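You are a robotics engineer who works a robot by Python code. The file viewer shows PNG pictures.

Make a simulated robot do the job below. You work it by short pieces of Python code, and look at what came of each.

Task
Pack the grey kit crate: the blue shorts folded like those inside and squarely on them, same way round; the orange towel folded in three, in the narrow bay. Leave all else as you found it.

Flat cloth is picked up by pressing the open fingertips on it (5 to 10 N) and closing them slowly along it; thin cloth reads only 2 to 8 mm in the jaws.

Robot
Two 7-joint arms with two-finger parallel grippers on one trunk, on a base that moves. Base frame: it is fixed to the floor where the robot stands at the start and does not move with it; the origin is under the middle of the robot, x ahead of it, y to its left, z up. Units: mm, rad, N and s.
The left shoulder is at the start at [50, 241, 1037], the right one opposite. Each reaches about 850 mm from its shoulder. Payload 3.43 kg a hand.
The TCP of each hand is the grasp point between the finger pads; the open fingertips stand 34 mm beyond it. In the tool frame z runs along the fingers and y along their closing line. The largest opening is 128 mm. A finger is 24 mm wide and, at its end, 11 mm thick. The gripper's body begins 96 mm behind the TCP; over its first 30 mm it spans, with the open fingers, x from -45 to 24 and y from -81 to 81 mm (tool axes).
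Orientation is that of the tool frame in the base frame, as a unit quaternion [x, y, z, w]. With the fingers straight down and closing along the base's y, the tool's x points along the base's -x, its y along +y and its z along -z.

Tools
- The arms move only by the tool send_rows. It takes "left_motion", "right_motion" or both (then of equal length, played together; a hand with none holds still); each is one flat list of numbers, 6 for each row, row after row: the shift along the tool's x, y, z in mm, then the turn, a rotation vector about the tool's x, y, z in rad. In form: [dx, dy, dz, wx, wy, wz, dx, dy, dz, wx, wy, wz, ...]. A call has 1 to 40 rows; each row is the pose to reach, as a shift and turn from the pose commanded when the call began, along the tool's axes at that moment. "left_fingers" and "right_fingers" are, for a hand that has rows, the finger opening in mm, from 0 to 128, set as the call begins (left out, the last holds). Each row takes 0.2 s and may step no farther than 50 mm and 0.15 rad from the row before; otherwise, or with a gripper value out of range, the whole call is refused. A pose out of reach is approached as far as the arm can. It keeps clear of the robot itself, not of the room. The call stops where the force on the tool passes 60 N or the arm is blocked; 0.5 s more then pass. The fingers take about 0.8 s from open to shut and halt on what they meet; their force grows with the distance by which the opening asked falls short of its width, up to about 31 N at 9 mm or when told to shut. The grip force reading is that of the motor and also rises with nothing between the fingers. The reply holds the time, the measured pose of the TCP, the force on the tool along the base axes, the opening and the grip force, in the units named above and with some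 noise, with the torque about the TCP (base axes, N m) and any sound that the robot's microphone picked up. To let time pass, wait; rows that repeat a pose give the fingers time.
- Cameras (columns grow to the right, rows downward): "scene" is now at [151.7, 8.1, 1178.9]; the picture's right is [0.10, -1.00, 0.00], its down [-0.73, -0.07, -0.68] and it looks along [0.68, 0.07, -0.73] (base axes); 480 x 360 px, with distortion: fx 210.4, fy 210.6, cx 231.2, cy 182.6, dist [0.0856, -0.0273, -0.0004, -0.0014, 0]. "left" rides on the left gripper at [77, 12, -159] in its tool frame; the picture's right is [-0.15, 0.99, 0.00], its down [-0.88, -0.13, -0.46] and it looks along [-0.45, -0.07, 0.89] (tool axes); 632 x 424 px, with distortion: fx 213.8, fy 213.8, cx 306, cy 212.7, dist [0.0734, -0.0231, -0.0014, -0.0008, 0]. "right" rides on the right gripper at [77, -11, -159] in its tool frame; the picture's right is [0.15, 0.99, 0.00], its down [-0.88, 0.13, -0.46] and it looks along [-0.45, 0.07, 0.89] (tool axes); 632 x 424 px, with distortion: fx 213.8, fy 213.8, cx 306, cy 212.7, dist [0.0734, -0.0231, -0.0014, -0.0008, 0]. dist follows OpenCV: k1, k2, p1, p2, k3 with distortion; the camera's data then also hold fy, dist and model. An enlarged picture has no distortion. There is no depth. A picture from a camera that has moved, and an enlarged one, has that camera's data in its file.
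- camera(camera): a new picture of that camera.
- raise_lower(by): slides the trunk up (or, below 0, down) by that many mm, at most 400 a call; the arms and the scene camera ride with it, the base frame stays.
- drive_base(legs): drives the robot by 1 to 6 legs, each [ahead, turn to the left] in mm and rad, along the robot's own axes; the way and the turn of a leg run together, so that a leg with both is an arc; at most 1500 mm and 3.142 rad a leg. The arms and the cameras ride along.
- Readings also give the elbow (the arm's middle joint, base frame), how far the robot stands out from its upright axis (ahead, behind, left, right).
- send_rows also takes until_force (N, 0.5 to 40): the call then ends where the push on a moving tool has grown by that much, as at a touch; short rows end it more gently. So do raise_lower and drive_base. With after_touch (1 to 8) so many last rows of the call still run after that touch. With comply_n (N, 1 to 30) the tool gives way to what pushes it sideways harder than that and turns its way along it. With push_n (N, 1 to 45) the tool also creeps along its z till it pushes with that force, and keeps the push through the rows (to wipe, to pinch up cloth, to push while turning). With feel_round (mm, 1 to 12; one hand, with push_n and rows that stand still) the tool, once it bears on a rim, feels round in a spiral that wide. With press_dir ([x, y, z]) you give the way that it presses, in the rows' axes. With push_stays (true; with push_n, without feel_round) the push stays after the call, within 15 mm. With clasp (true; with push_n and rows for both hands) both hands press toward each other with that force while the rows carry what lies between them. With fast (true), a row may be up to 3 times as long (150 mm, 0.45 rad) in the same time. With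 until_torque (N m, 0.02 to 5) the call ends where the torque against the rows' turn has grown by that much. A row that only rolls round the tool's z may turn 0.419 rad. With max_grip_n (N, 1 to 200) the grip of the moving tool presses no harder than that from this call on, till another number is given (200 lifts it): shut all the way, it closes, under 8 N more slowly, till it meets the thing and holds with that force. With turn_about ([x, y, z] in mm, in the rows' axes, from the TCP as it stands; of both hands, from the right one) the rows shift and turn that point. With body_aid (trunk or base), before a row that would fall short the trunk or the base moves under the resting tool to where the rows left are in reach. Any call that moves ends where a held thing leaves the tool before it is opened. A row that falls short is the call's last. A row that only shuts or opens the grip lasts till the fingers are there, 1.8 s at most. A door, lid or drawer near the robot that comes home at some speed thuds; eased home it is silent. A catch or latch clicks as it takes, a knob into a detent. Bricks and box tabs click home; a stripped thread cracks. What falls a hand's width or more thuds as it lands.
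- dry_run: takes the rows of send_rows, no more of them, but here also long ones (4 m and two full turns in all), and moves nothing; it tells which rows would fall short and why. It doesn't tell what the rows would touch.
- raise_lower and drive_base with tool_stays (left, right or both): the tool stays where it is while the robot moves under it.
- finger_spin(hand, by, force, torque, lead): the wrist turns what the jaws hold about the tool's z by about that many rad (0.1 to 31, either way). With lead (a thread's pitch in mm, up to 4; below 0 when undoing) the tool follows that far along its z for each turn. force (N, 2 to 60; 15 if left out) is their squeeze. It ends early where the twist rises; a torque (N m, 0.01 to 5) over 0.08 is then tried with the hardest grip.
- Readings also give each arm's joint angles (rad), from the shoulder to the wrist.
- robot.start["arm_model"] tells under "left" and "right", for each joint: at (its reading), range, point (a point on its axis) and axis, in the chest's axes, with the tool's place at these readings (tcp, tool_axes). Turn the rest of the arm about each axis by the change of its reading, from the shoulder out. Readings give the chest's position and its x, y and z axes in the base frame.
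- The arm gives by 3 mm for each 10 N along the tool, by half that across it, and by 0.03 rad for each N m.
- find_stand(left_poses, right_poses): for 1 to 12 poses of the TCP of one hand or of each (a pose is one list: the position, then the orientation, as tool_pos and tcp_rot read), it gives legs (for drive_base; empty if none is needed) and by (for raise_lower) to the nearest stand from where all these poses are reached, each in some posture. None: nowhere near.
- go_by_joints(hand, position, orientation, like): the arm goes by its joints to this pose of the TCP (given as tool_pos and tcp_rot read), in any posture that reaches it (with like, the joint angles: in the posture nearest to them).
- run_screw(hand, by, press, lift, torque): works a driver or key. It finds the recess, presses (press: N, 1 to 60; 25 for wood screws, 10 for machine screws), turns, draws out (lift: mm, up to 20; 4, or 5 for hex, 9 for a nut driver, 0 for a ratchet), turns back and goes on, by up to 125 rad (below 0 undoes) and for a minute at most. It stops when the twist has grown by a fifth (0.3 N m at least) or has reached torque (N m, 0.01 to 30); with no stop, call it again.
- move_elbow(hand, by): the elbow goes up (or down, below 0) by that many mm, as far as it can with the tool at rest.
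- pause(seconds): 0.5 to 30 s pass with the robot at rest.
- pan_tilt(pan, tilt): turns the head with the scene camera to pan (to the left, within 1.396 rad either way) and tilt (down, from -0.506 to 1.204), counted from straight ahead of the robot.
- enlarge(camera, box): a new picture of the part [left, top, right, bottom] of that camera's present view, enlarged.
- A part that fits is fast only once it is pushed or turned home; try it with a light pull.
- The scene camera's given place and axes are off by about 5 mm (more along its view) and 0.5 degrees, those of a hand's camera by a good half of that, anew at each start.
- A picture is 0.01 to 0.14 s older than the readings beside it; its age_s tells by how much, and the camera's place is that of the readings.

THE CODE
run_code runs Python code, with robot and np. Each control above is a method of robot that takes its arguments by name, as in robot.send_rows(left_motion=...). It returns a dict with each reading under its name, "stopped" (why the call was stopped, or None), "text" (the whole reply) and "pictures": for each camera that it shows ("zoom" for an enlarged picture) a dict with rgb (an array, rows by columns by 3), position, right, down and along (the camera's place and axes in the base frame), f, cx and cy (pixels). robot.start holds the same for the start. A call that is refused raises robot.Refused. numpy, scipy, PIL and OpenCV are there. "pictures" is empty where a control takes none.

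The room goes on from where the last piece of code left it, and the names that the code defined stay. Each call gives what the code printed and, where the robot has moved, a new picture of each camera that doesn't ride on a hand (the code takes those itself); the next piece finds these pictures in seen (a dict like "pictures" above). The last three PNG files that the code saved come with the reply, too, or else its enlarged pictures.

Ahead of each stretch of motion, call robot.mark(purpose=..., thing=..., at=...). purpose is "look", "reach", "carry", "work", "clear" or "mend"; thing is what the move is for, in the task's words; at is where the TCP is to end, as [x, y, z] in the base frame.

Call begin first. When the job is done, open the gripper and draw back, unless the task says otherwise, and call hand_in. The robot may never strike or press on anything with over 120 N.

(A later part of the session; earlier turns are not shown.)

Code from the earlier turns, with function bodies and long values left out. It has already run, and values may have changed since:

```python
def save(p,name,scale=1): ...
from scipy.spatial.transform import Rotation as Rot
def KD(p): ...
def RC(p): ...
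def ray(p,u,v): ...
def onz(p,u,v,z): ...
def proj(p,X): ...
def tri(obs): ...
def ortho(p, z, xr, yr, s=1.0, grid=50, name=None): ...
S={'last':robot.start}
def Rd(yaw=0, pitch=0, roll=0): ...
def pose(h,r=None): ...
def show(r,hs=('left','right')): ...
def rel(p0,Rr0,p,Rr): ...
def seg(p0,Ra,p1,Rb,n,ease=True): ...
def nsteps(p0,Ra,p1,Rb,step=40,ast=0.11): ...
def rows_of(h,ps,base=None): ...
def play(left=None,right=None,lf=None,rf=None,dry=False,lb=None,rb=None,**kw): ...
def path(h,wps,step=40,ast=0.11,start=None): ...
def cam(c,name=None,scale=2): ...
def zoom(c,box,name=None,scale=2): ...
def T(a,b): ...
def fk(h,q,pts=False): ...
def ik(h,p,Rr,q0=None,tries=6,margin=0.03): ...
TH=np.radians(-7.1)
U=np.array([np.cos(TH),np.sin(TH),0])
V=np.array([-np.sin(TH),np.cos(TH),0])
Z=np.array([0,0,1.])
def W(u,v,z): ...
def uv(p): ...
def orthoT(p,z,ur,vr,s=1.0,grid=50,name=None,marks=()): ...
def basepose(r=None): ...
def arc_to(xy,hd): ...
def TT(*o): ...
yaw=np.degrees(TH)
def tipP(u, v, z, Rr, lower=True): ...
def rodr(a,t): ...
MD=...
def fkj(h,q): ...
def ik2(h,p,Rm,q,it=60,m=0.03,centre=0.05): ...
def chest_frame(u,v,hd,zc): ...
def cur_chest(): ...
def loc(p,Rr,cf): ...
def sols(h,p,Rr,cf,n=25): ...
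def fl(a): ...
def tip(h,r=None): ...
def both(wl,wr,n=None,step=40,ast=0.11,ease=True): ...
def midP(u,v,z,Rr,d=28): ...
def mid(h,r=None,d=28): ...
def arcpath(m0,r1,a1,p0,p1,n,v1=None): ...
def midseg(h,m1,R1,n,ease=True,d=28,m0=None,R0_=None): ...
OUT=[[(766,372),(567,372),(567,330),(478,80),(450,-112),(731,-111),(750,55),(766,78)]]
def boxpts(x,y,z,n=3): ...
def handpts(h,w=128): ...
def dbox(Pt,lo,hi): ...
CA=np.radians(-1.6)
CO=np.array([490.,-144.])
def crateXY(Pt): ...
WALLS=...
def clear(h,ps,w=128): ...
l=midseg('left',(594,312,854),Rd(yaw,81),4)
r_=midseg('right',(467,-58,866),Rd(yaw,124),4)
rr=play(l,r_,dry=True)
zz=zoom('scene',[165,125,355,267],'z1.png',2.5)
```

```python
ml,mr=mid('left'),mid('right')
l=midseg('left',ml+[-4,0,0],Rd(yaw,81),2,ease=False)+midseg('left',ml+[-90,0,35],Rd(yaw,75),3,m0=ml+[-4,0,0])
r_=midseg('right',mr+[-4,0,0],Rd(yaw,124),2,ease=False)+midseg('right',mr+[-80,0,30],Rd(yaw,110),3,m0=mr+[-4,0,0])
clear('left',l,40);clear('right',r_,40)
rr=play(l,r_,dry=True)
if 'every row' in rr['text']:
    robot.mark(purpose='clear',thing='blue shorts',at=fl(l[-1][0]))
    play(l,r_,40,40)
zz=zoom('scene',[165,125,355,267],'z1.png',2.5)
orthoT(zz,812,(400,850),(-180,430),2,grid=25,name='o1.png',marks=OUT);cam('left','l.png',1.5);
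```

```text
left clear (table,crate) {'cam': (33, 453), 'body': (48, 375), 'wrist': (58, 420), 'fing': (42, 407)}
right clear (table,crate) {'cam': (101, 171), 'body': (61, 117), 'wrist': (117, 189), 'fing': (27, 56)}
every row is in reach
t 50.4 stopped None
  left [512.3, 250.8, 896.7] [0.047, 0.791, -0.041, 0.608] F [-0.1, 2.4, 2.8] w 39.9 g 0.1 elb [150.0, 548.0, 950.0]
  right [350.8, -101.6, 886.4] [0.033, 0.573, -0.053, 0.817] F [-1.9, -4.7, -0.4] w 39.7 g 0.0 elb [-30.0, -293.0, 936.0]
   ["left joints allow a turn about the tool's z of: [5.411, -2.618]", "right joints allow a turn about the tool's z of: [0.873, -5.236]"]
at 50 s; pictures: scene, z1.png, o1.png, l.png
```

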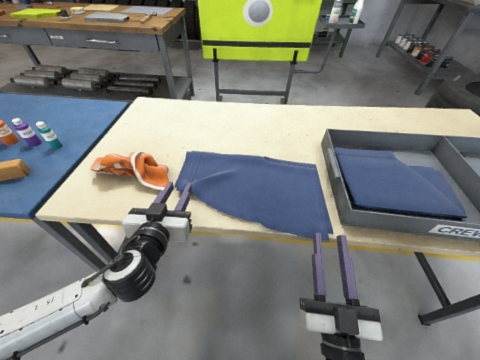

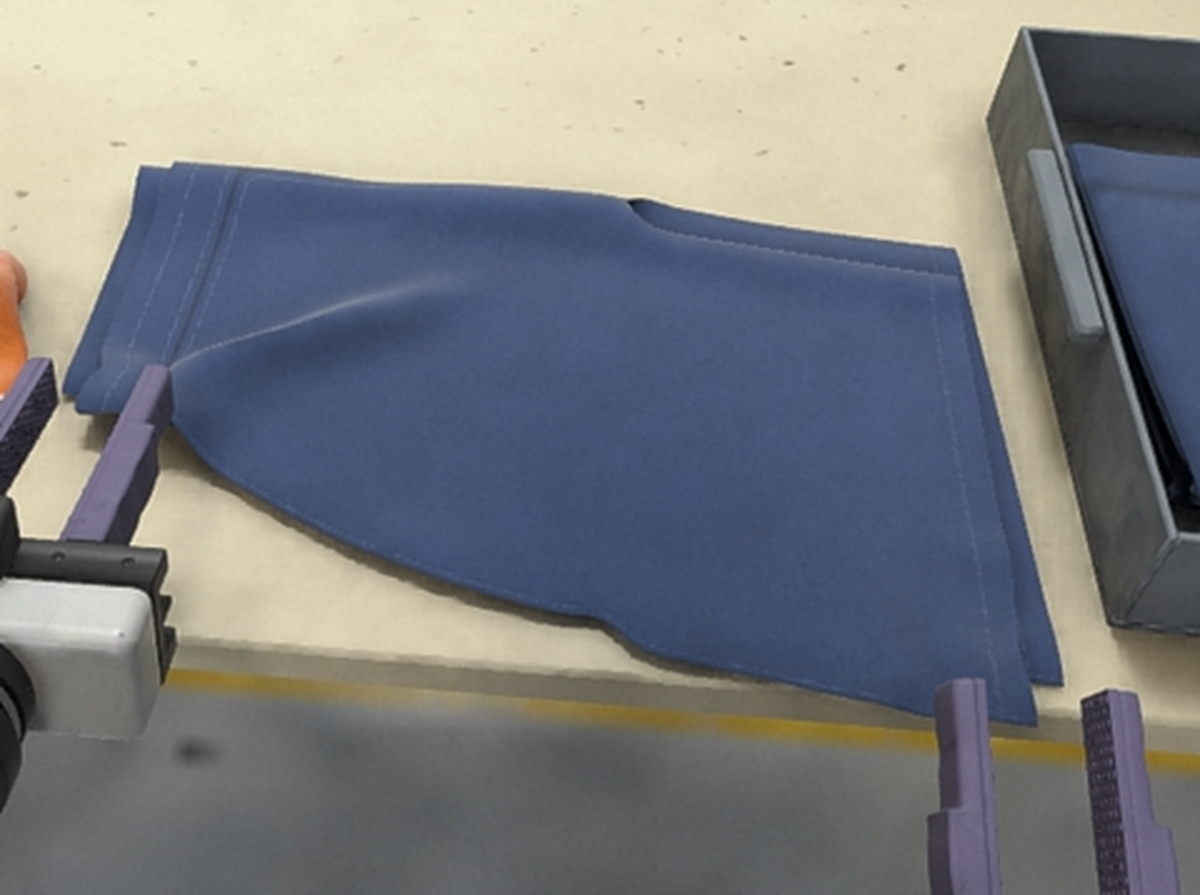

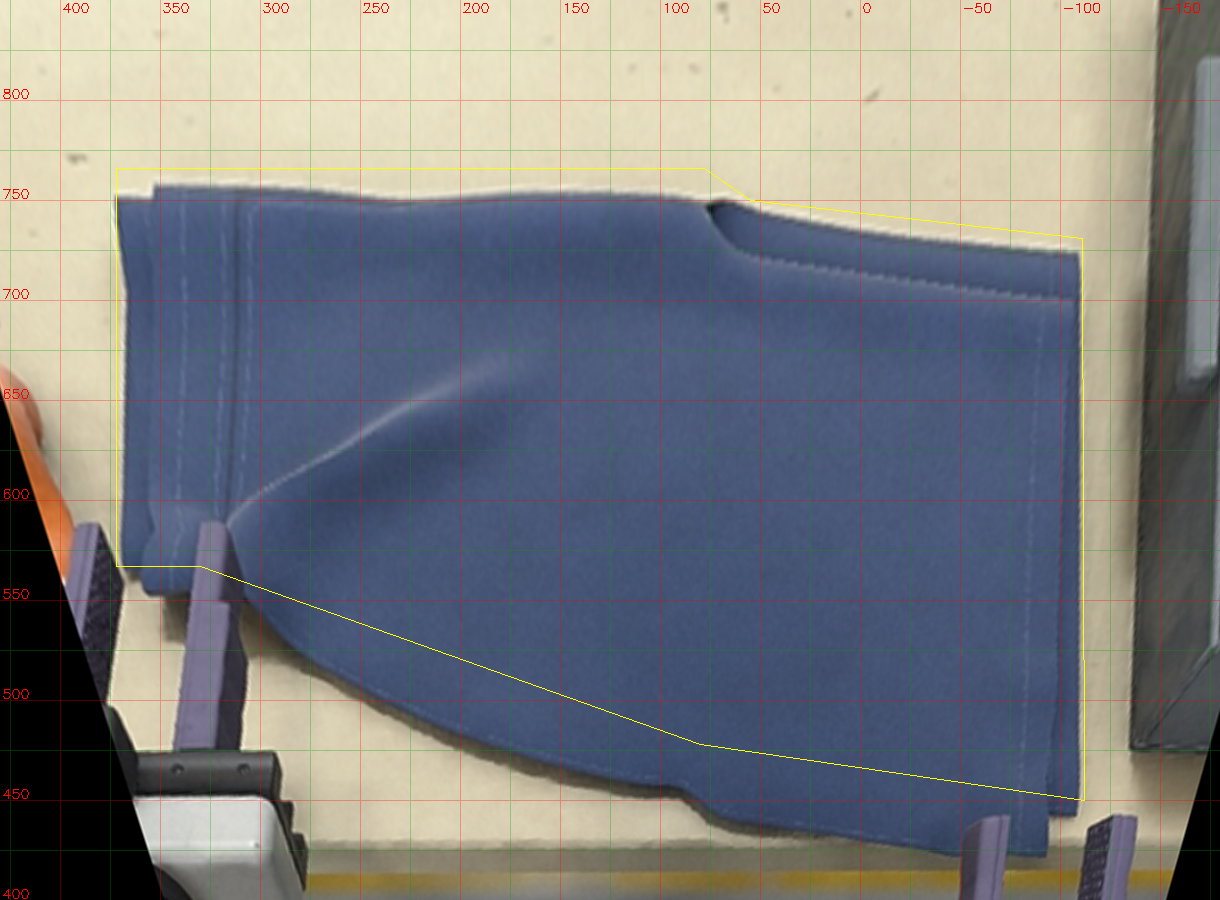

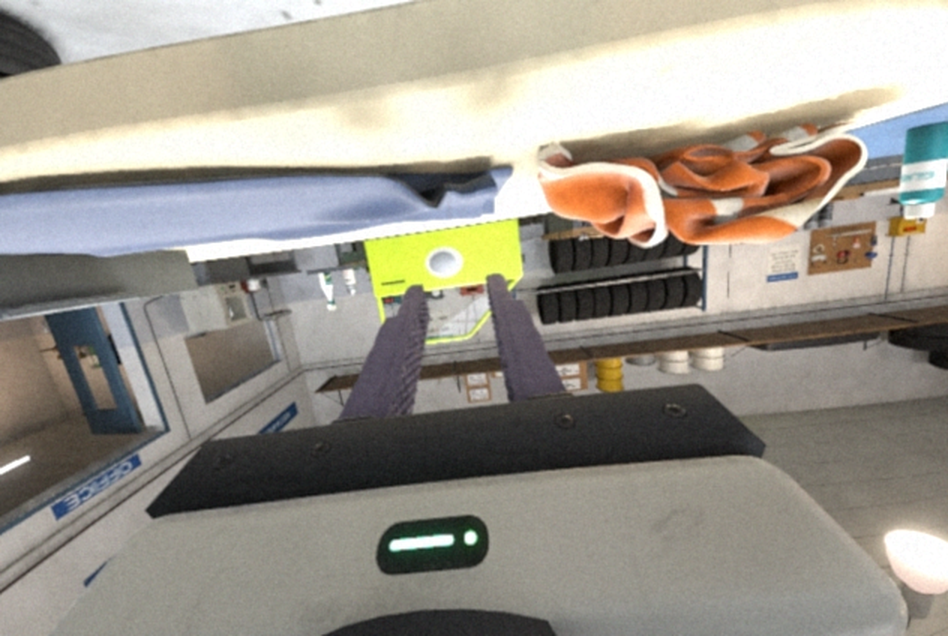

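```python
def Rz(a): return Rot.from_euler('z',a,degrees=True)
def Rv(a): return Rot.from_rotvec(-np.radians(a)*V)   # a>0: fingers swing toward +u
def Ru(a): return Rot.from_rotvec(np.radians(a)*U)    # a>0: fingers swing toward +v
def track(h,keys,q0,n=6,verbose=True):
    q=np.array(q0,float);rg=MD[h][5];prev=None
    for name,cf,m,Rr in keys:
        p,Rm=loc(midP(*m,Rr),Rr,cf);R1=Rot.from_matrix(Rm)
        if prev is None:
            X,A,_,_=fkj(h,q);prev=(X,Rot.from_matrix(A))
        worst=0;mm=9
        for pp,RR_ in seg(prev[0],prev[1],p,R1,n,False):
            e,q,el=ik2(h,pp,RR_.as_matrix(),q,it=30,centre=0.15);worst=max(worst,e);mm=min(mm,np.min(np.minimum(q-rg[:,0],rg[:,1]-q)))
        prev=(p,R1)
        if verbose: print('  ',h,name,'err',round(worst),'margin',round(mm,2),q,el.round())
    return q
cA=chest_frame(170,130,0,1228); cB=chest_frame(215,-280,0,1228)
for nm,h,Rg,mg,vv in [('L yaw0','left',Rd(yaw,0),(728,315,810),0),('L yaw180','left',Rd(yaw-180,0),(728,315,810),0),('L yaw180 t15','left',Rd(yaw-180,15),(728,315,810),0),('R','right',Rd(yaw,35),(595,315,810),-135)]:
    print(nm)
    keys=[('pre0',cA,(560,315 if h=='left' else 100,950),Rd(yaw,30)),('pre',cA,(mg[0],mg[1],900),Rz(90)*Rg if '180' in nm else Rg),('grasp',cA,mg,Rg),
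          ('half',cA,(660+(mg[0]-660)*.7,200+68*.7+vv*.7,1080),Rv(20)*Rz(45)*Rg),('up',cA,(660,200+vv,1370),Rv(55)*Rz(90)*Rg),
          ('over',cB,(722,-205+vv,1370),Rv(55)*Rz(90)*Rg),('near',cB,(610,-205+vv,1150),Rv(25)*Rz(90)*Rg),('end',cB,(770,-205+vv,870),Rv(-10)*Rz(90)*Rg)]
    track(h,keys,S['last'][h+'_joint angles'])
```

```text
L yaw0
   left pre0 err 11 margin 0.03 [ 1.03  0.9  -1.22  2.48  0.8  -1.72  1.41] [ 231.  473. -101.]
   left pre err 0 margin 0.14 [ 1.43  0.51 -1.54  1.27  1.46 -1.5   0.76] [327. 376. -40.]
   left grasp err 0 margin 0.54 [ 1.25  0.46 -1.53  1.15  1.35 -1.37  0.71] [323. 361. -89.]
   left half err 0 margin 0.46 [ 1.8   0.55 -1.55  1.72  1.46 -1.54  1.96] [317. 386.  63.]
   left up err 0 margin 0.08 [ 2.38  0.45 -1.44  1.82  1.45 -1.66  2.92] [247. 358. 210.]
   left over err 0 margin 0.08 [ 2.34  0.45 -1.43  1.78  1.41 -1.66  2.88] [255. 359. 202.]
   left near err 35 margin 0.03 [ 1.65  0.46 -1.04  2.08  1.5  -1.98  2.97] [333. 364.  32.]
   left end err 17 margin 0.03 [ 1.4   0.07 -1.59  0.74  1.59 -1.56  2.23] [356. 244. -53.]
L yaw180
   left pre0 err 11 margin 0.03 [ 1.03  0.9  -1.22  2.48  0.8  -1.72  1.41] [ 231.  473. -101.]
   left pre err 0 margin 0.13 [ 1.43  0.51 -1.55  1.27  1.47 -1.49 -0.81] [327. 376. -37.]
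   left grasp err 0 margin 0.55 [ 1.28  0.46 -1.58  1.15  1.39 -1.34 -2.43] [325. 361. -82.]
   left half err 0 margin 0.48 [ 1.82  0.55 -1.57  1.72  1.48 -1.53 -1.18] [316. 386.  67.]
   left up err 0 margin 0.38 [ 2.42  0.45 -1.49  1.82  1.48 -1.63 -0.21] [239. 359. 217.]
   left over err 0 margin 0.39 [ 2.4   0.46 -1.5   1.78  1.46 -1.6  -0.25] [243. 361. 212.]
   left near err 0 margin 0.38 [ 2.21  0.51 -1.6   2.14  1.75 -1.53  0.05] [276. 375. 166.]
   left end err 0 margin 0.46 [ 1.42  0.07 -1.63  0.74  1.63 -1.55 -0.91] [357. 244. -48.]
L yaw180 t15
   left pre0 err 11 margin 0.03 [ 1.03  0.9  -1.22  2.48  0.8  -1.72  1.41] [ 231.  473. -101.]
   left pre err 0 margin 0.1 [ 1.31  0.64 -1.38  1.28  1.58 -1.4  -0.97] [302. 411. -62.]
   left grasp err 0 margin 0.21 [ 1.28  0.15 -1.5   0.5   1.5  -1.57 -2.8 ] [347. 268. -88.]
   left half err 0 margin 0.43 [ 1.75  0.59 -1.49  1.55  1.69 -1.52 -1.42] [314. 398.  49.]
   left up err 0 margin 0.53 [ 2.25  0.64 -1.32  1.92  1.48 -1.48 -0.34] [248. 412. 168.]
   left over err 0 margin 0.53 [ 2.23  0.65 -1.32  1.88  1.46 -1.46 -0.38] [252. 412. 162.]
   left near err 0 margin 0.26 [ 2.02  0.76 -1.44  2.25  1.69 -1.41 -0.07] [264. 439. 107.]
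   left end err 0 margin 0.36 [ 1.34  0.26 -1.49  0.89  1.7  -1.44 -0.96] [347. 302. -67.]
R
   right pre0 err 5 margin 0.03 [ 0.04 -0.37 -0.71  2.26 -0.64 -1.98  0.27] [  78. -116. -283.]
   right pre err 1 margin 0.03 [ 0.95 -0.37 -1.45  1.39  0.3  -1.78  1.52] [ 282. -112. -161.]
   right grasp err 0 margin 0.05 [ 0.85 -0.35 -1.58  1.23  0.24 -1.58  1.59] [ 263. -115. -188.]
   right half err 0 margin 0.16 [ 1.57  0.52 -1.5   2.35  0.77 -1.38  1.03] [ 329. -379.    2.]
   right up err 0 margin 0.15 [ 2.01  0.84 -1.13  1.95  1.59 -1.21 -0.59] [ 247. -459.  101.]
   right over err 0 margin 0.57 [ 1.95  0.79 -1.09  1.9   1.55 -1.23 -0.62] [ 261. -449.   94.]
   right near err 0 margin 0.2 [ 1.67  0.99 -1.2   2.32  1.67 -1.17 -0.3 ] [ 235. -489.   25.]
   right end err 0 margin 0.31 [ 1.16  0.39 -1.24  0.94  1.8  -1.34 -1.11] [ 323. -340. -110.]
at 50 s; pictures: none, as the robot has not moved
```

```python
def asif(cf,p,Rr):
    c0=cur_chest(); T=c0[1]*cf[1].inv(); return c0[0]+T.apply(p-cf[0]),T*Rr
GL=Rd(yaw-180,0); GR=Rd(yaw,35)
def keysfor(h,cA,cB):
    Rg,mg,vv=(GL,(728,320,810),0) if h=='left' else (GR,(595,320,810),-135)
    return [(cA,(620,380,1000) if h=='left' else (600,0,1000),Rd(yaw-40,30) if h=='left' else Rd(yaw,45)),(cA,(mg[0],mg[1]+(0 if h=='left' else -100),930),Rz(60)*Rg if h=='left' else Rg),(cA,(mg[0],mg[1],880),Rg),(cA,mg,Rg),
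          (cA,(660+(mg[0]-660)*.7,200+68*.7+vv*.7,1080),Rv(20)*Rz(45)*Rg),(cA,(660,200+vv,1335),Rv(55)*Rz(90)*Rg),
          (cB,(722,-205+vv,1335),Rv(55)*Rz(90)*Rg),(cB,(610,-205+vv,1150),Rv(25)*Rz(90)*Rg),(cB,(770,-205+vv,870),Rv(-10)*Rz(90)*Rg)]
for (u,v) in ((170,130),(170,200),(140,130)):
    cA=chest_frame(u,v,0,1187); cB=chest_frame(215,-280,0,1187)
    L_=[asif(c,midP(*m,Rr),Rr) for c,m,Rr in keysfor('left',cA,cB)]; R_=[asif(c,midP(*m,Rr),Rr) for c,m,Rr in keysfor('right',cA,cB)]
    print(u,v)
    try: play(L_,R_,dry=True)
    except Exception as e:
        print(e); play(L_[:6],R_[:6],dry=True)
```

```text
170 130
left hand would fall short: row 3, 4 (row 3: the arm would meet the robot's body; short by 9.0 mm and 0.942 rad; another posture of the arm reaches the last pose; with body_aid the robot looks for a place from which the rows are in reach)
right hand would fall short: row 1, 2, 3, 4, 5 (row 1: joint 4 at its end (1 is at the shoulder); short by 68.0 mm and 0.524 rad; another posture of the arm reaches the last pose; with body_aid the robot looks for a place from which the rows are in reach)
170 200
left hand would fall short: row 3, 4, 5 (row 3: joint 6, 7 at its end (1 is at the shoulder); short by 10.0 mm and 1.152 rad; another posture of the arm reaches the last pose; with body_aid the robot looks for a place from which the rows are in reach)
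right hand would fall short: row 1, 2, 3, 5 (row 1: joint 4 at its end (1 is at the shoulder); short by 70.0 mm and 0.559 rad; another posture of the arm reaches the last pose; with body_aid the robot looks for a place from which the rows are in reach)
140 130
left hand would fall short: row 3, 4 (row 3: joint 6, 7 at its end (1 is at the shoulder); short by 6.0 mm and 0.716 rad; another posture of the arm reaches the last pose; with body_aid the robot looks for a place from which the rows are in reach)
right hand would fall short: row 1, 2, 3, 4 (row 1: joint 4 at its end (1 is at the shoulder); short by 64.0 mm and 0.471 rad; another posture of the arm reaches the last pose; with body_aid the robot looks for a place from which the rows are in reach)
at 50 s; pictures: scene
```

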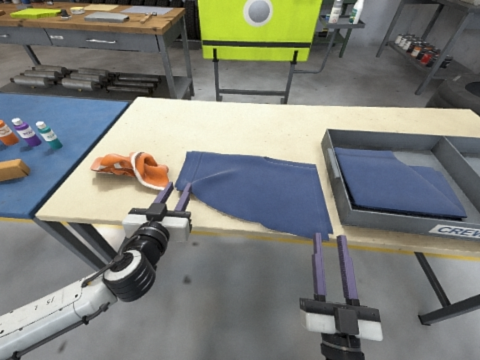

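```python
print(S['last']['left_joint angles'],S['last']['right_joint angles'])
for (u,v) in ((170,130),(170,200)):
    cA=chest_frame(u,v,0,1187); cB=chest_frame(215,-280,0,1187)
    kl=keysfor('left',cA,cB); kr=keysfor('right',cA,cB)
    kl[0]=(cA,(750,430,930),Rd(yaw-10,25)); kl[1]=(cA,(740,400,930),Rd(yaw-90,0))
    kr[0]=(cA,(700,-60,950),Rd(yaw,45)); kr[1]=(cA,(620,150,930),Rd(yaw,35))
    L_=[asif(c,midP(*m,Rr),Rr) for c,m,Rr in kl]; R_=[asif(c,midP(*m,Rr),Rr) for c,m,Rr in kr]
    print(u,v); play(L_,R_,dry=True)
    print('single'); play(L_,None,dry=True); play(None,R_,dry=True)
    print(robot.find_stand(left_poses=[fl(np.r_[L_[3][0],L_[3][1].as_quat()])],right_poses=[fl(np.r_[R_[3][0],R_[3][1].as_quat()])])['text'])
```

```text
[0.19, 0.716, -0.887, 2.142, -0.634, -1.059, 1.332] [-0.101, 0.682, -1.058, 1.836, -1.861, -1.281, 2.114]
170 130
left hand would fall short: row 3, 4, 5 (row 3: joint 6, 7 at its end (1 is at the shoulder); short by 18.0 mm and 0.925 rad; another posture of the arm reaches the last pose; with body_aid the robot looks for a place from which the rows are in reach)
right hand would fall short: row 3, 4, 5 (row 3: the arm would meet the robot's body; short by 24.0 mm and 0.0 rad; another posture of the arm reaches the last pose; with body_aid the robot looks for a place from which the rows are in reach)
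single
left hand would fall short: row 3, 4, 5 (row 3: joint 6, 7 at its end (1 is at the shoulder); short by 18.0 mm and 0.925 rad; another posture of the arm reaches the last pose; with body_aid the robot looks for a place from which the rows are in reach)
right hand would fall short: row 3, 4, 5 (row 3: the arm would meet the robot's body; short by 25.0 mm and 0.0 rad; another posture of the arm reaches the last pose; with body_aid the robot looks for a place from which the rows are in reach)
legs: [[0.0, 1.107], [167.7, 0.0], [0.0, -1.107]]
by: 0.0
170 200
left hand would fall short: row 3, 4, 5 (row 3: joint 6, 7 at its end (1 is at the shoulder); short by 20.0 mm and 1.047 rad; another posture of the arm reaches the last pose; with body_aid the robot looks for a place from which the rows are in reach)
right hand would fall short: row 5 (row 5: the arm would meet the other arm; short by 194.0 mm and 0.559 rad; another posture of the arm reaches the last pose; with body_aid the robot looks for a place from which the rows are in reach)
single
left hand would fall short: row 3, 4, 5 (row 3: joint 6, 7 at its end (1 is at the shoulder); short by 20.0 mm and 1.047 rad; another posture of the arm reaches the last pose; with body_aid the robot looks for a place from which the rows are in reach)
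right hand would fall short: row 3, 4, 5 (row 3: the arm would meet the other arm; short by 14.0 mm and 0.0 rad; another posture of the arm reaches the last pose; with body_aid the robot looks for a place from which the rows are in reach)
legs: [[0.0, 0.785], [106.1, 0.0], [0.0, -0.785]]
by: 0.0
at 50 s; pictures: scene
```

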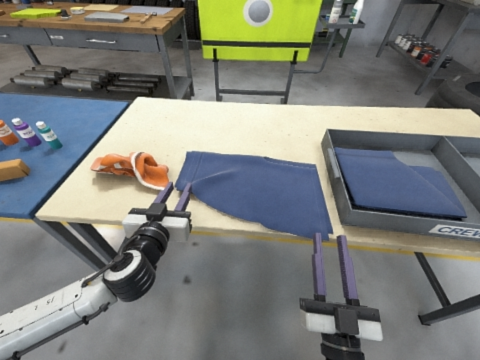

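```python
cA=chest_frame(165,250,-10,1187)
for h,Rg,mg in (('left',GL,(728,320,810)),('right',GR,(595,320,810))):
    e,q,el=ik2(h,*loc(midP(*mg,Rg),Rg,cA),[1.28,0.46,-1.58,1.15,1.39,-1.34,-2.43] if h=='left' else [0.85,0,-1.58,1.23,0.24,-1.58,1.59],centre=0.1);print(h,e,q,el)
l=midseg('left',(560,310,1000),Rd(yaw-15,30),8); r_=midseg('right',(500,-20,990),Rd(yaw+5,55),8)
clear('left',l,40);clear('right',r_,40)
rr=play(l,r_,dry=True)
if 'every row' in rr['text']:
    robot.mark(purpose='reach',thing='blue shorts',at=fl(midP(728,320,900,GL)))
    play(l,r_,56,56)
    b=basepose(); tg=W(165,250,0); d=tg[:2]-b[:2]; ch=np.arctan2(d[1],d[0])
    show(robot.drive_base(legs=[[0,float(ch-b[2])],[float(np.linalg.norm(d)),0],[0,float(TH-np.radians(10)-ch)]]))
    b=basepose(); print(uv([b[0],b[1],0]),np.degrees(b[2]-TH),S['last']['left_joint angles'],S['last']['right_joint angles'])
cam('left','l.png',1.5);cam('right','r.png',1.5);
```

```text
left 0.02059363902401809 [ 1.34  0.49 -1.57  1.3   1.4  -1.42 -2.15] [325.8  369.36 -63.64]
right 0.03922916629247341 [ 0.92 -0.13 -1.57  1.64  0.32 -1.66  1.49] [ 292.88 -181.05 -184.11]
left clear (table,crate) {'cam': (141, 481), 'body': (127, 395), 'wrist': (172, 455), 'fing': (85, 418)}
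right clear (table,crate) {'cam': (185, 237), 'body': (161, 181), 'wrist': (215, 256), 'fing': (99, 100)}
every row is in reach
t 52.4 stopped None
  left [581.3, 243.6, 1024.4] [0.185, 0.949, -0.048, 0.252] F [0.6, 1.7, -1.2] w 55.9 g 0.0 elb [325.0, 494.0, 1070.0]
  right [470.2, -82.1, 1007.4] [0.017, 0.885, -0.007, 0.465] F [-2.3, -1.4, 0.6] w 55.6 g 0.1 elb [147.0, -284.0, 967.0]
   ["left joints allow a turn about the tool's z of: [3.665, -2.793]", "right joints allow a turn about the tool's z of: [1.745, -5.236]"]
t 57.9 stopped None
  left [795.3, 230.8, 1024.2] [0.268, 0.929, -0.07, 0.247] F [1.0, 1.7, 0.7] w 55.9 g 0.0 elb [587.0, 524.0, 1069.0]
  right [628.8, -69.6, 1006.6] [0.095, 0.879, -0.048, 0.464] F [-1.4, -1.7, 0.3] w 55.6 g 0.1 elb [274.0, -211.0, 967.0]
[165.1 249.3   0. ] -10.375212751490107 [1.054, 0.588, -0.716, 1.789, 0.895, -1.719, 0.529] [0.565, 0.55, -0.672, 2.34, 0.183, -1.625, 0.803]
at 58 s; pictures: scene, l.png, r.png
```

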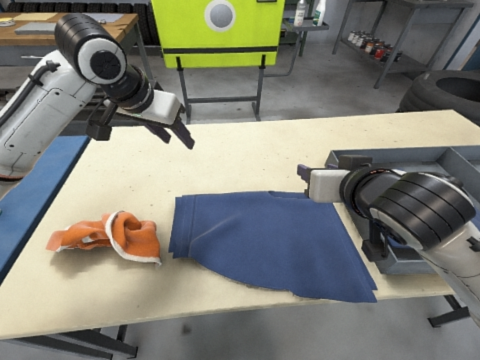

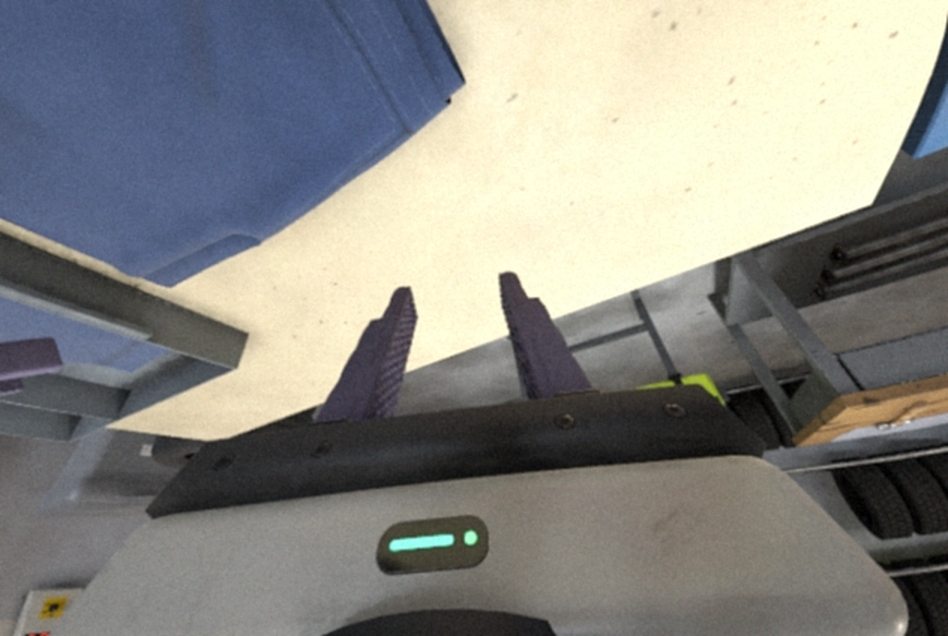

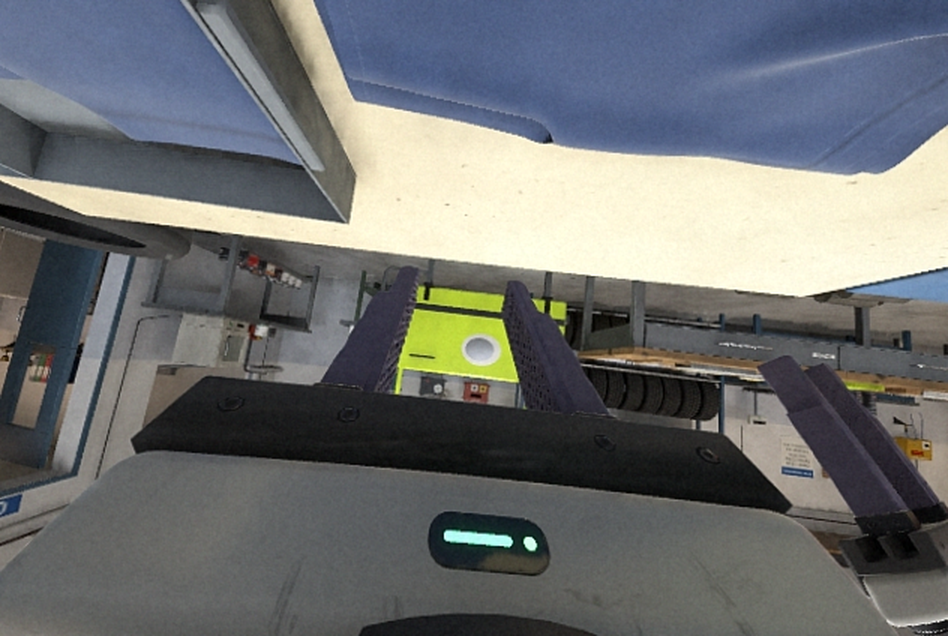

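```python
zA=zoom('scene',[150,180,230,270],'z1.png',2.5)
cf=cur_chest()
pL=midP(728,335,915,GL)
e,qL,el=ik2('left',*loc(pL,GL,cf),[1.5,0.5,-1.57,1.3,1.45,-1.45,-2.15],centre=0.05); print(e,qL,el)
robot.mark(purpose='reach',thing='blue shorts',at=fl(pL))
r=show(robot.go_by_joints(hand='left',position=fl(pL),orientation=fl(GL.as_quat()),like=fl(qL)),['left']); print(r['left_joint angles'])
pl=cam('left','l.png',2)
orthoT(pl,810,(500,800),(200,470),3.5,grid=25,name='o1.png');
```

```text
0.011998764349812872 [ 1.56  0.57 -1.57  1.39  1.56 -1.56 -2.14] [321.38 392.44  -4.2 ]
t 61.3 stopped None
  left [763.6, 242.2, 942.9] [0.998, -0.064, 0.0, -0.002] F [1.4, -0.6, 2.0] w 55.9 g 0.0 elb [616.0, 504.0, 1173.0]
[1.518, 0.569, -1.51, 1.393, 1.52, -1.599, -2.143]
at 61 s; pictures: scene, z1.png, l.png, o1.png
```

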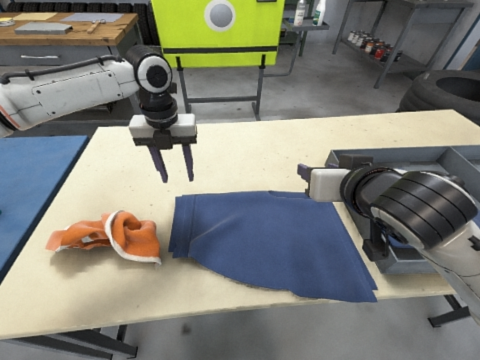

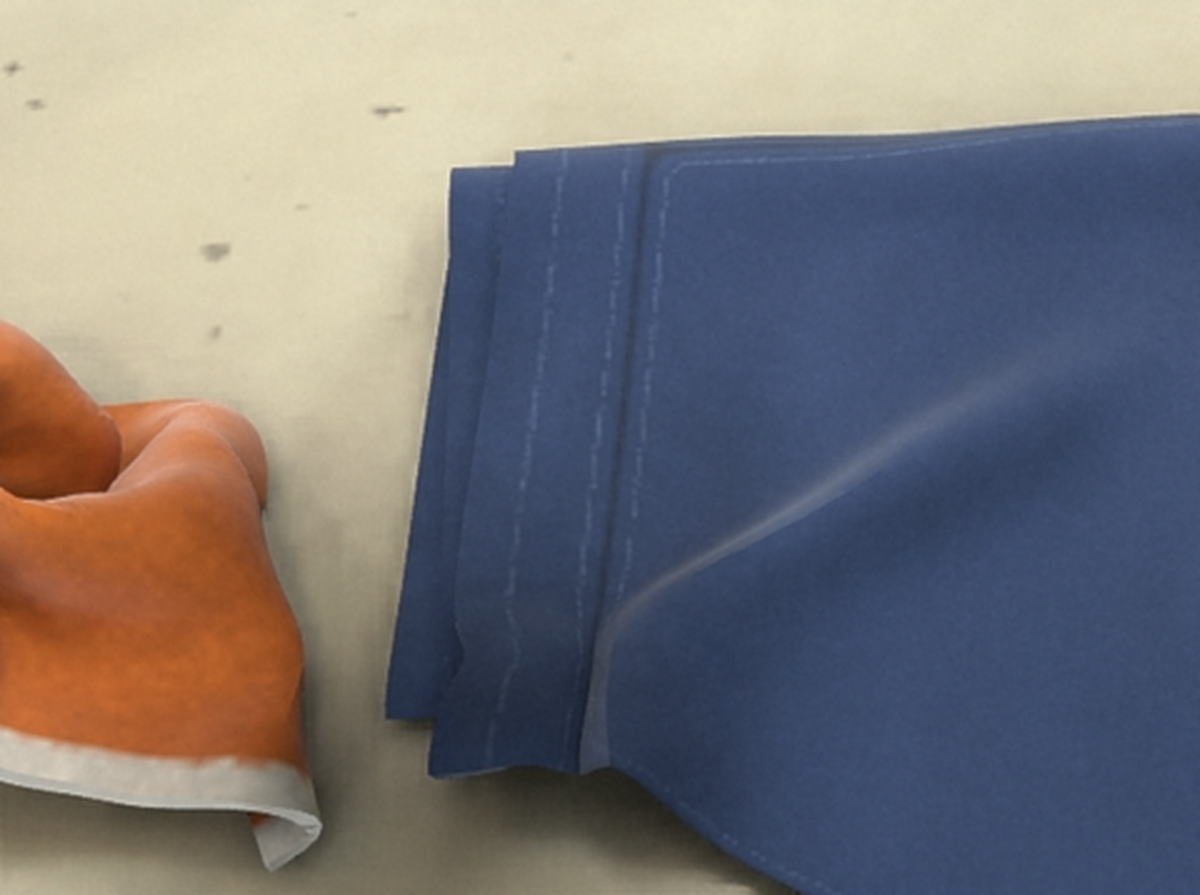

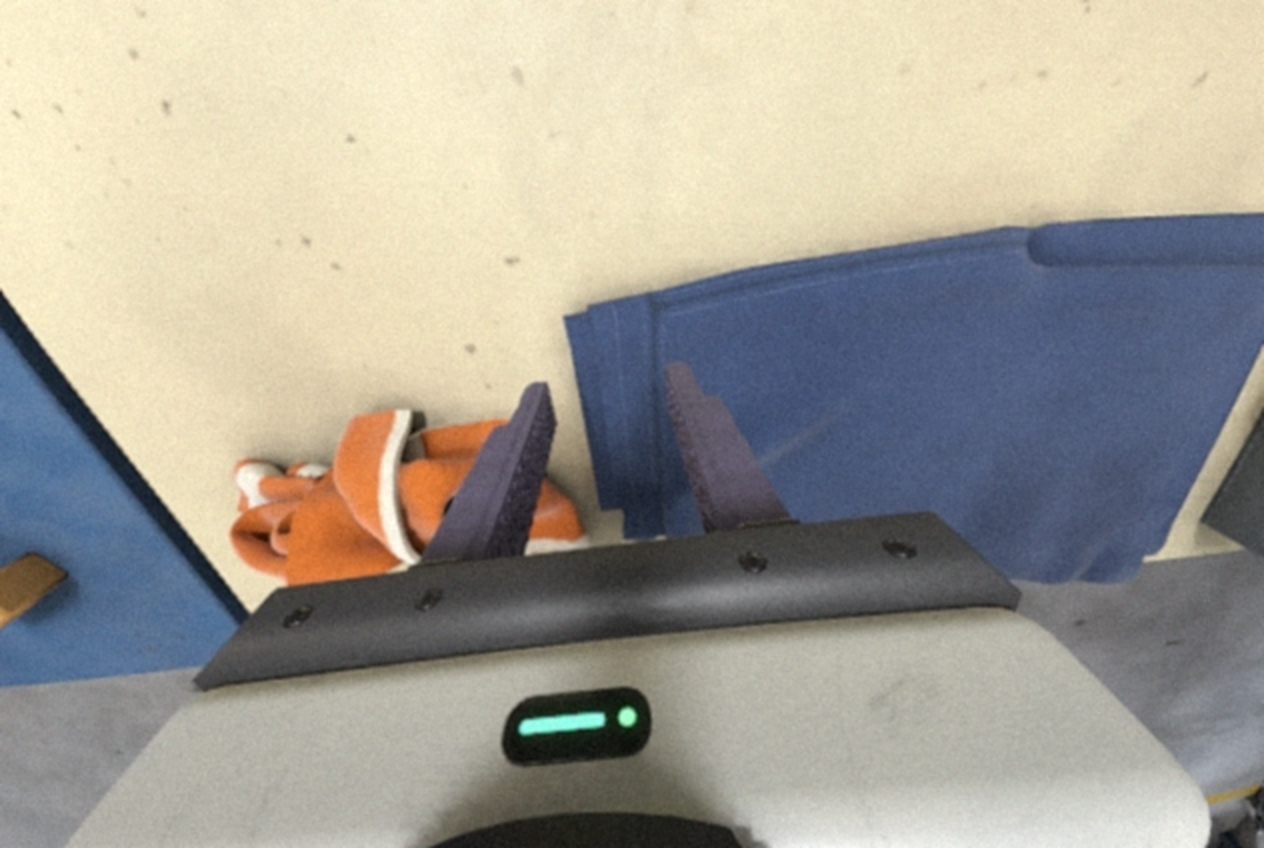

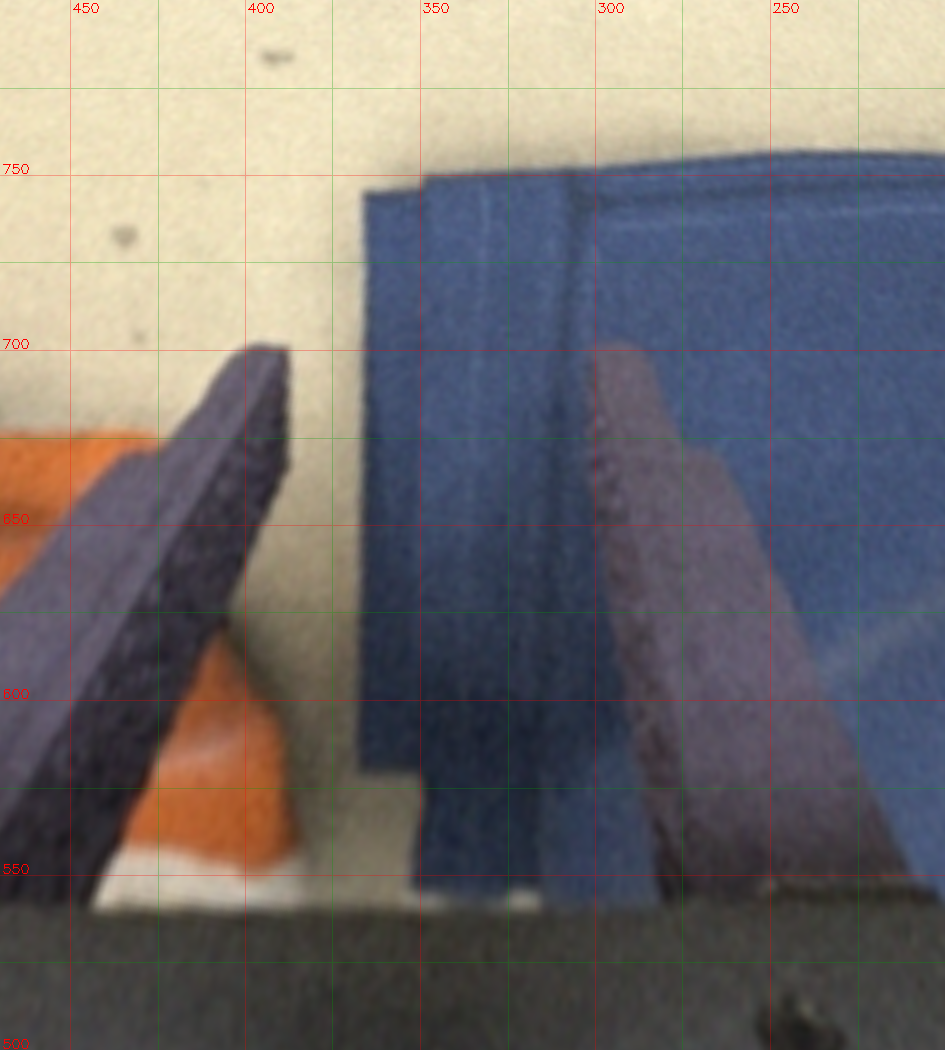

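```python
vC=342-24
r1=(tipP(590,vC-30,900,GR),GR); r2=(tipP(590,vC,830,GR),GR)
r_=path('right',[r1,r2],step=42)
n=len(r_); a,Ra=pose('left'); l=seg(a,Ra,tipP(727,vC,830,GL),GL,n)
clear('right',r_,48); clear('left',l,48); print(n)
rr=play(l,r_,dry=True)
# whole further path as dry run
def chain(h):
    Rg,mg,vv=(GL,(727,300,810),0) if h=='left' else (GR,(598,300,812),-129)
    return [(midP(*m,Rr),Rr) for m,Rr in [(mg,Rg),((mg[0],260,950),Rg),((660+(mg[0]-660)*.7,180+65*.7+vv*.7,1100),Rv(20)*Rz(45)*Rg),((660,180+vv,1335),Rv(55)*Rz(90)*Rg)]]
play([l[-1]]+chain('left'),[r1]+chain('right'),dry=True);
```

```text
right clear (table,crate) {'cam': (132, 225), 'body': (130, 204), 'wrist': (174, 265), 'fing': (30, 177)}
left clear (table,crate) {'cam': (214, 447), 'body': (160, 384), 'wrist': (229, 441), 'fing': (30, 410)}
9
every row is in reach
every row is in reach
at 61 s; pictures: scene
```

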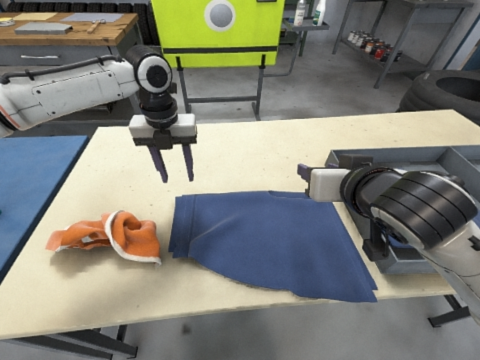

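```python
robot.mark(purpose='reach',thing='blue shorts',at=fl(tipP(727,vC,805,GL)))
play(l,r_,48,48); print(tip('left'),tip('right'))
l,r_=both((tipP(727,vC,800,GL),GL),(tipP(590,vC,800,GR),GR),n=8,ease=False)
play(l,r_,until_force=5); print(tip('left'),tip('right'))
zoom('left',[230,110,390,230],'l.png',1.7); zoom('right',[230,110,390,230],'r.png',1.7);
```

```text
t 63.6 stopped None
  left [761.4, 225.3, 864.3] [0.998, -0.059, -0.002, 0.002] F [0.9, -0.8, 0.6] w 47.9 g 0.1 elb [616.0, 486.0, 1139.0]
  right [615.4, 243.9, 864.7] [0.059, 0.951, -0.019, 0.303] F [-1.5, -1.0, 0.0] w 47.7 g 0.0 elb [356.0, 13.0, 942.0]
   ["left joints allow a turn about the tool's z of: [0.873, -5.236]", "right joints allow a turn about the tool's z of: [0.349, -4.538]"]
[727.6 317.5 830.3] [590.4 318.1 830. ]
t 65.8 stopped stopped in row 8 (left hand): the force on the tool changed by as much as was asked; the commanded pose now lies on the row's line, as far along as the tool got
  left [760.3, 225.9, 840.5] [0.998, -0.064, 0.002, 0.002] F [-0.6, -0.6, 3.2] w 47.7 g 0.1 elb [614.0, 485.0, 1127.0]
  right [615.6, 244.1, 841.5] [0.059, 0.952, -0.016, 0.299] F [-0.7, -1.6, 3.2] w 47.7 g 0.1 elb [348.0, 10.0, 935.0]
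   ["left joints allow a turn about the tool's z of: [0.873, -5.236]", "right joints allow a turn about the tool's z of: [0.349, -4.363]", "stopped in row 8 (left hand): the force on the tool changed by as much as was asked; the commanded pose now lies on the row's line, as far along as the tool got"]
[726.7 318.  806.5] [590.3 318.5 806.7]
at 66 s; pictures: scene, l.png, r.png
```

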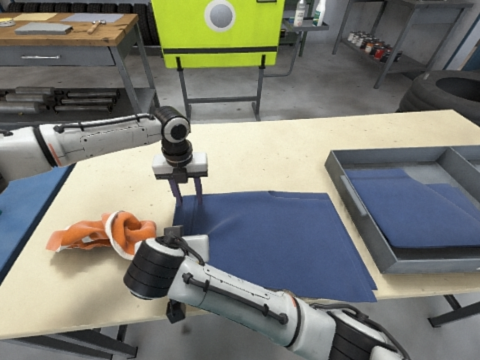

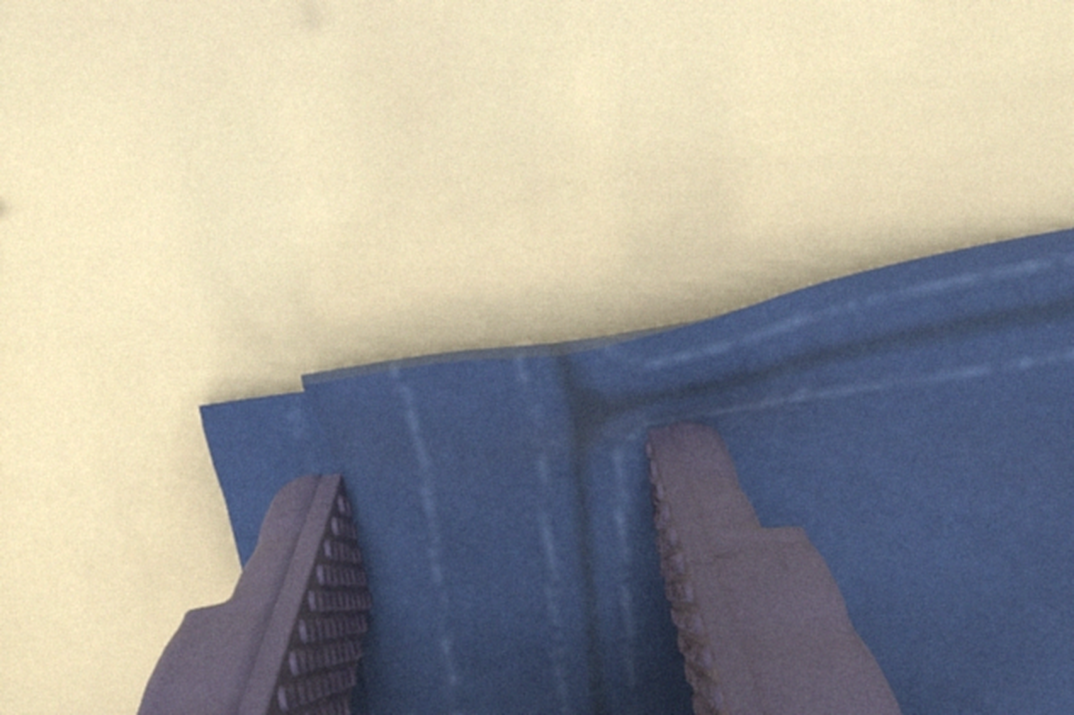

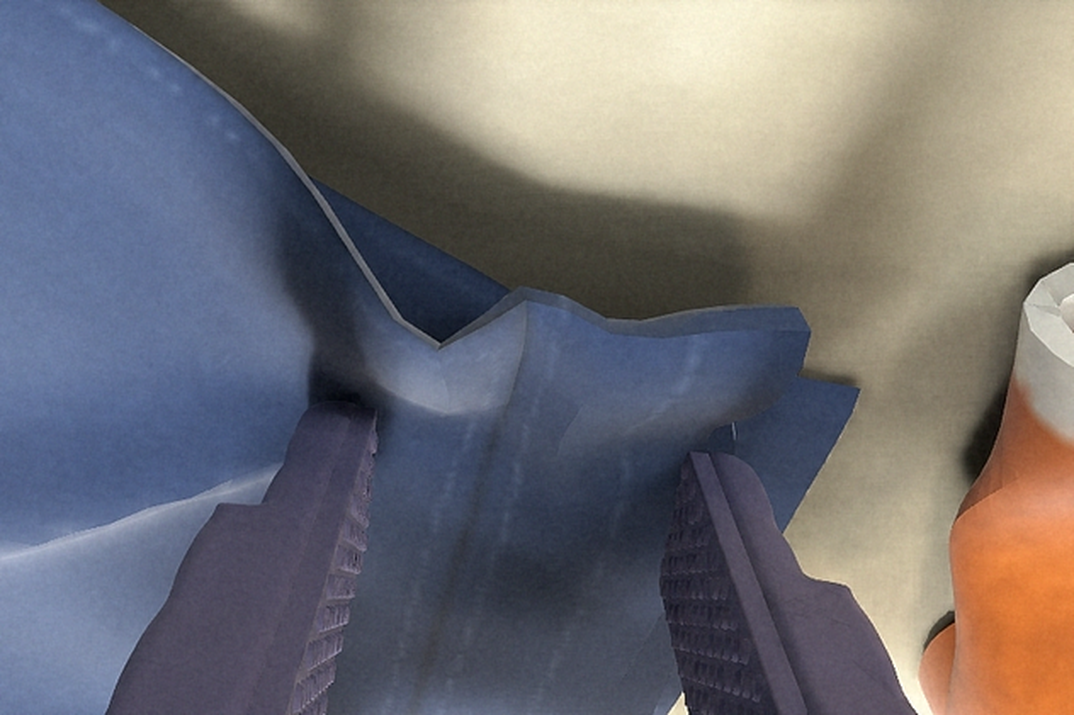

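```python
robot.mark(purpose='work',thing='blue shorts',at=fl(pose('left')[0]-18*V))
r=show(robot.send_rows(left_motion=[0]*12,right_motion=[0]*12,push_n=8)); print(tip('left'),tip('right'))
w=48
for w2 in (36,24,0):
    d=(w-max(w2,12))/2
    r=show(robot.send_rows(left_motion=[0,d,0,0,0,0],right_motion=[0,-d,0,0,0,0],left_fingers=w2,right_fingers=w2,push_n=8)); print(tip('left'),tip('right')); w=w2
zoom('left',[230,110,390,230],'l.png',1.7); zoom('right',[230,110,390,230],'r.png',1.7);
```

```text
t 66.3 stopped None
  left [760.3, 225.9, 839.3] [0.998, -0.064, 0.003, 0.002] F [0.5, 0.1, 7.1] w 47.7 g 0.1 elb [614.0, 485.0, 1126.0]
  right [616.1, 244.2, 841.1] [0.059, 0.952, -0.016, 0.299] F [-1.6, -1.6, 4.0] w 47.5 g 0.0 elb [348.0, 10.0, 935.0]
   ["left joints allow a turn about the tool's z of: [0.873, -5.236]", "right joints allow a turn about the tool's z of: [0.349, -4.363]"]
[726.8 318.  805.3] [590.8 318.7 806.3]
t 67.7 stopped None
  left [760.0, 220.4, 839.1] [0.998, -0.063, 0.004, -0.001] F [1.3, 2.2, 5.9] w 35.5 g 1.6 elb [615.0, 479.0, 1126.0]
  right [616.8, 239.1, 840.6] [0.06, 0.952, -0.015, 0.3] F [-2.9, -0.1, 5.4] w 34.2 g 1.1 elb [347.0, 5.0, 934.0]
   ["left joints allow a turn about the tool's z of: [0.873, -5.236]", "right joints allow a turn about the tool's z of: [0.349, -4.538]"]
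[727.2 312.7 805.1] [592.2 313.8 805.9]
t 68.6 stopped None
  left [759.0, 214.7, 839.1] [0.998, -0.062, 0.003, 0.001] F [1.0, 1.3, 4.9] w 23.3 g 2.0 elb [615.0, 474.0, 1125.0]
  right [615.9, 233.5, 840.8] [0.059, 0.951, -0.016, 0.302] F [-0.7, 0.4, 5.1] w 24.6 g 1.2 elb [346.0, -0.0, 932.0]
   ["left joints allow a turn about the tool's z of: [0.873, -5.236]", "right joints allow a turn about the tool's z of: [0.349, -4.538]"]
[726.9 306.8 805.1] [592.1 308.  806.1]
t 69.5 stopped None
  left [758.6, 208.6, 838.9] [0.998, -0.061, 0.004, -0.001] F [1.5, 3.9, 6.4] w 2.9 g 31.5 elb [615.0, 468.0, 1124.0]
  right [615.7, 226.8, 840.5] [0.06, 0.951, -0.015, 0.304] F [-1.4, 1.1, 6.4] w 5.7 g 2.9 elb [344.0, -5.0, 931.0]
   ["left joints allow a turn about the tool's z of: [0.873, -5.236]", "right joints allow a turn about the tool's z of: [0.349, -4.712]"]
[727.3 300.8 804.9] [592.9 301.4 805.8]
at 70 s; pictures: scene, l.png, r.png
```

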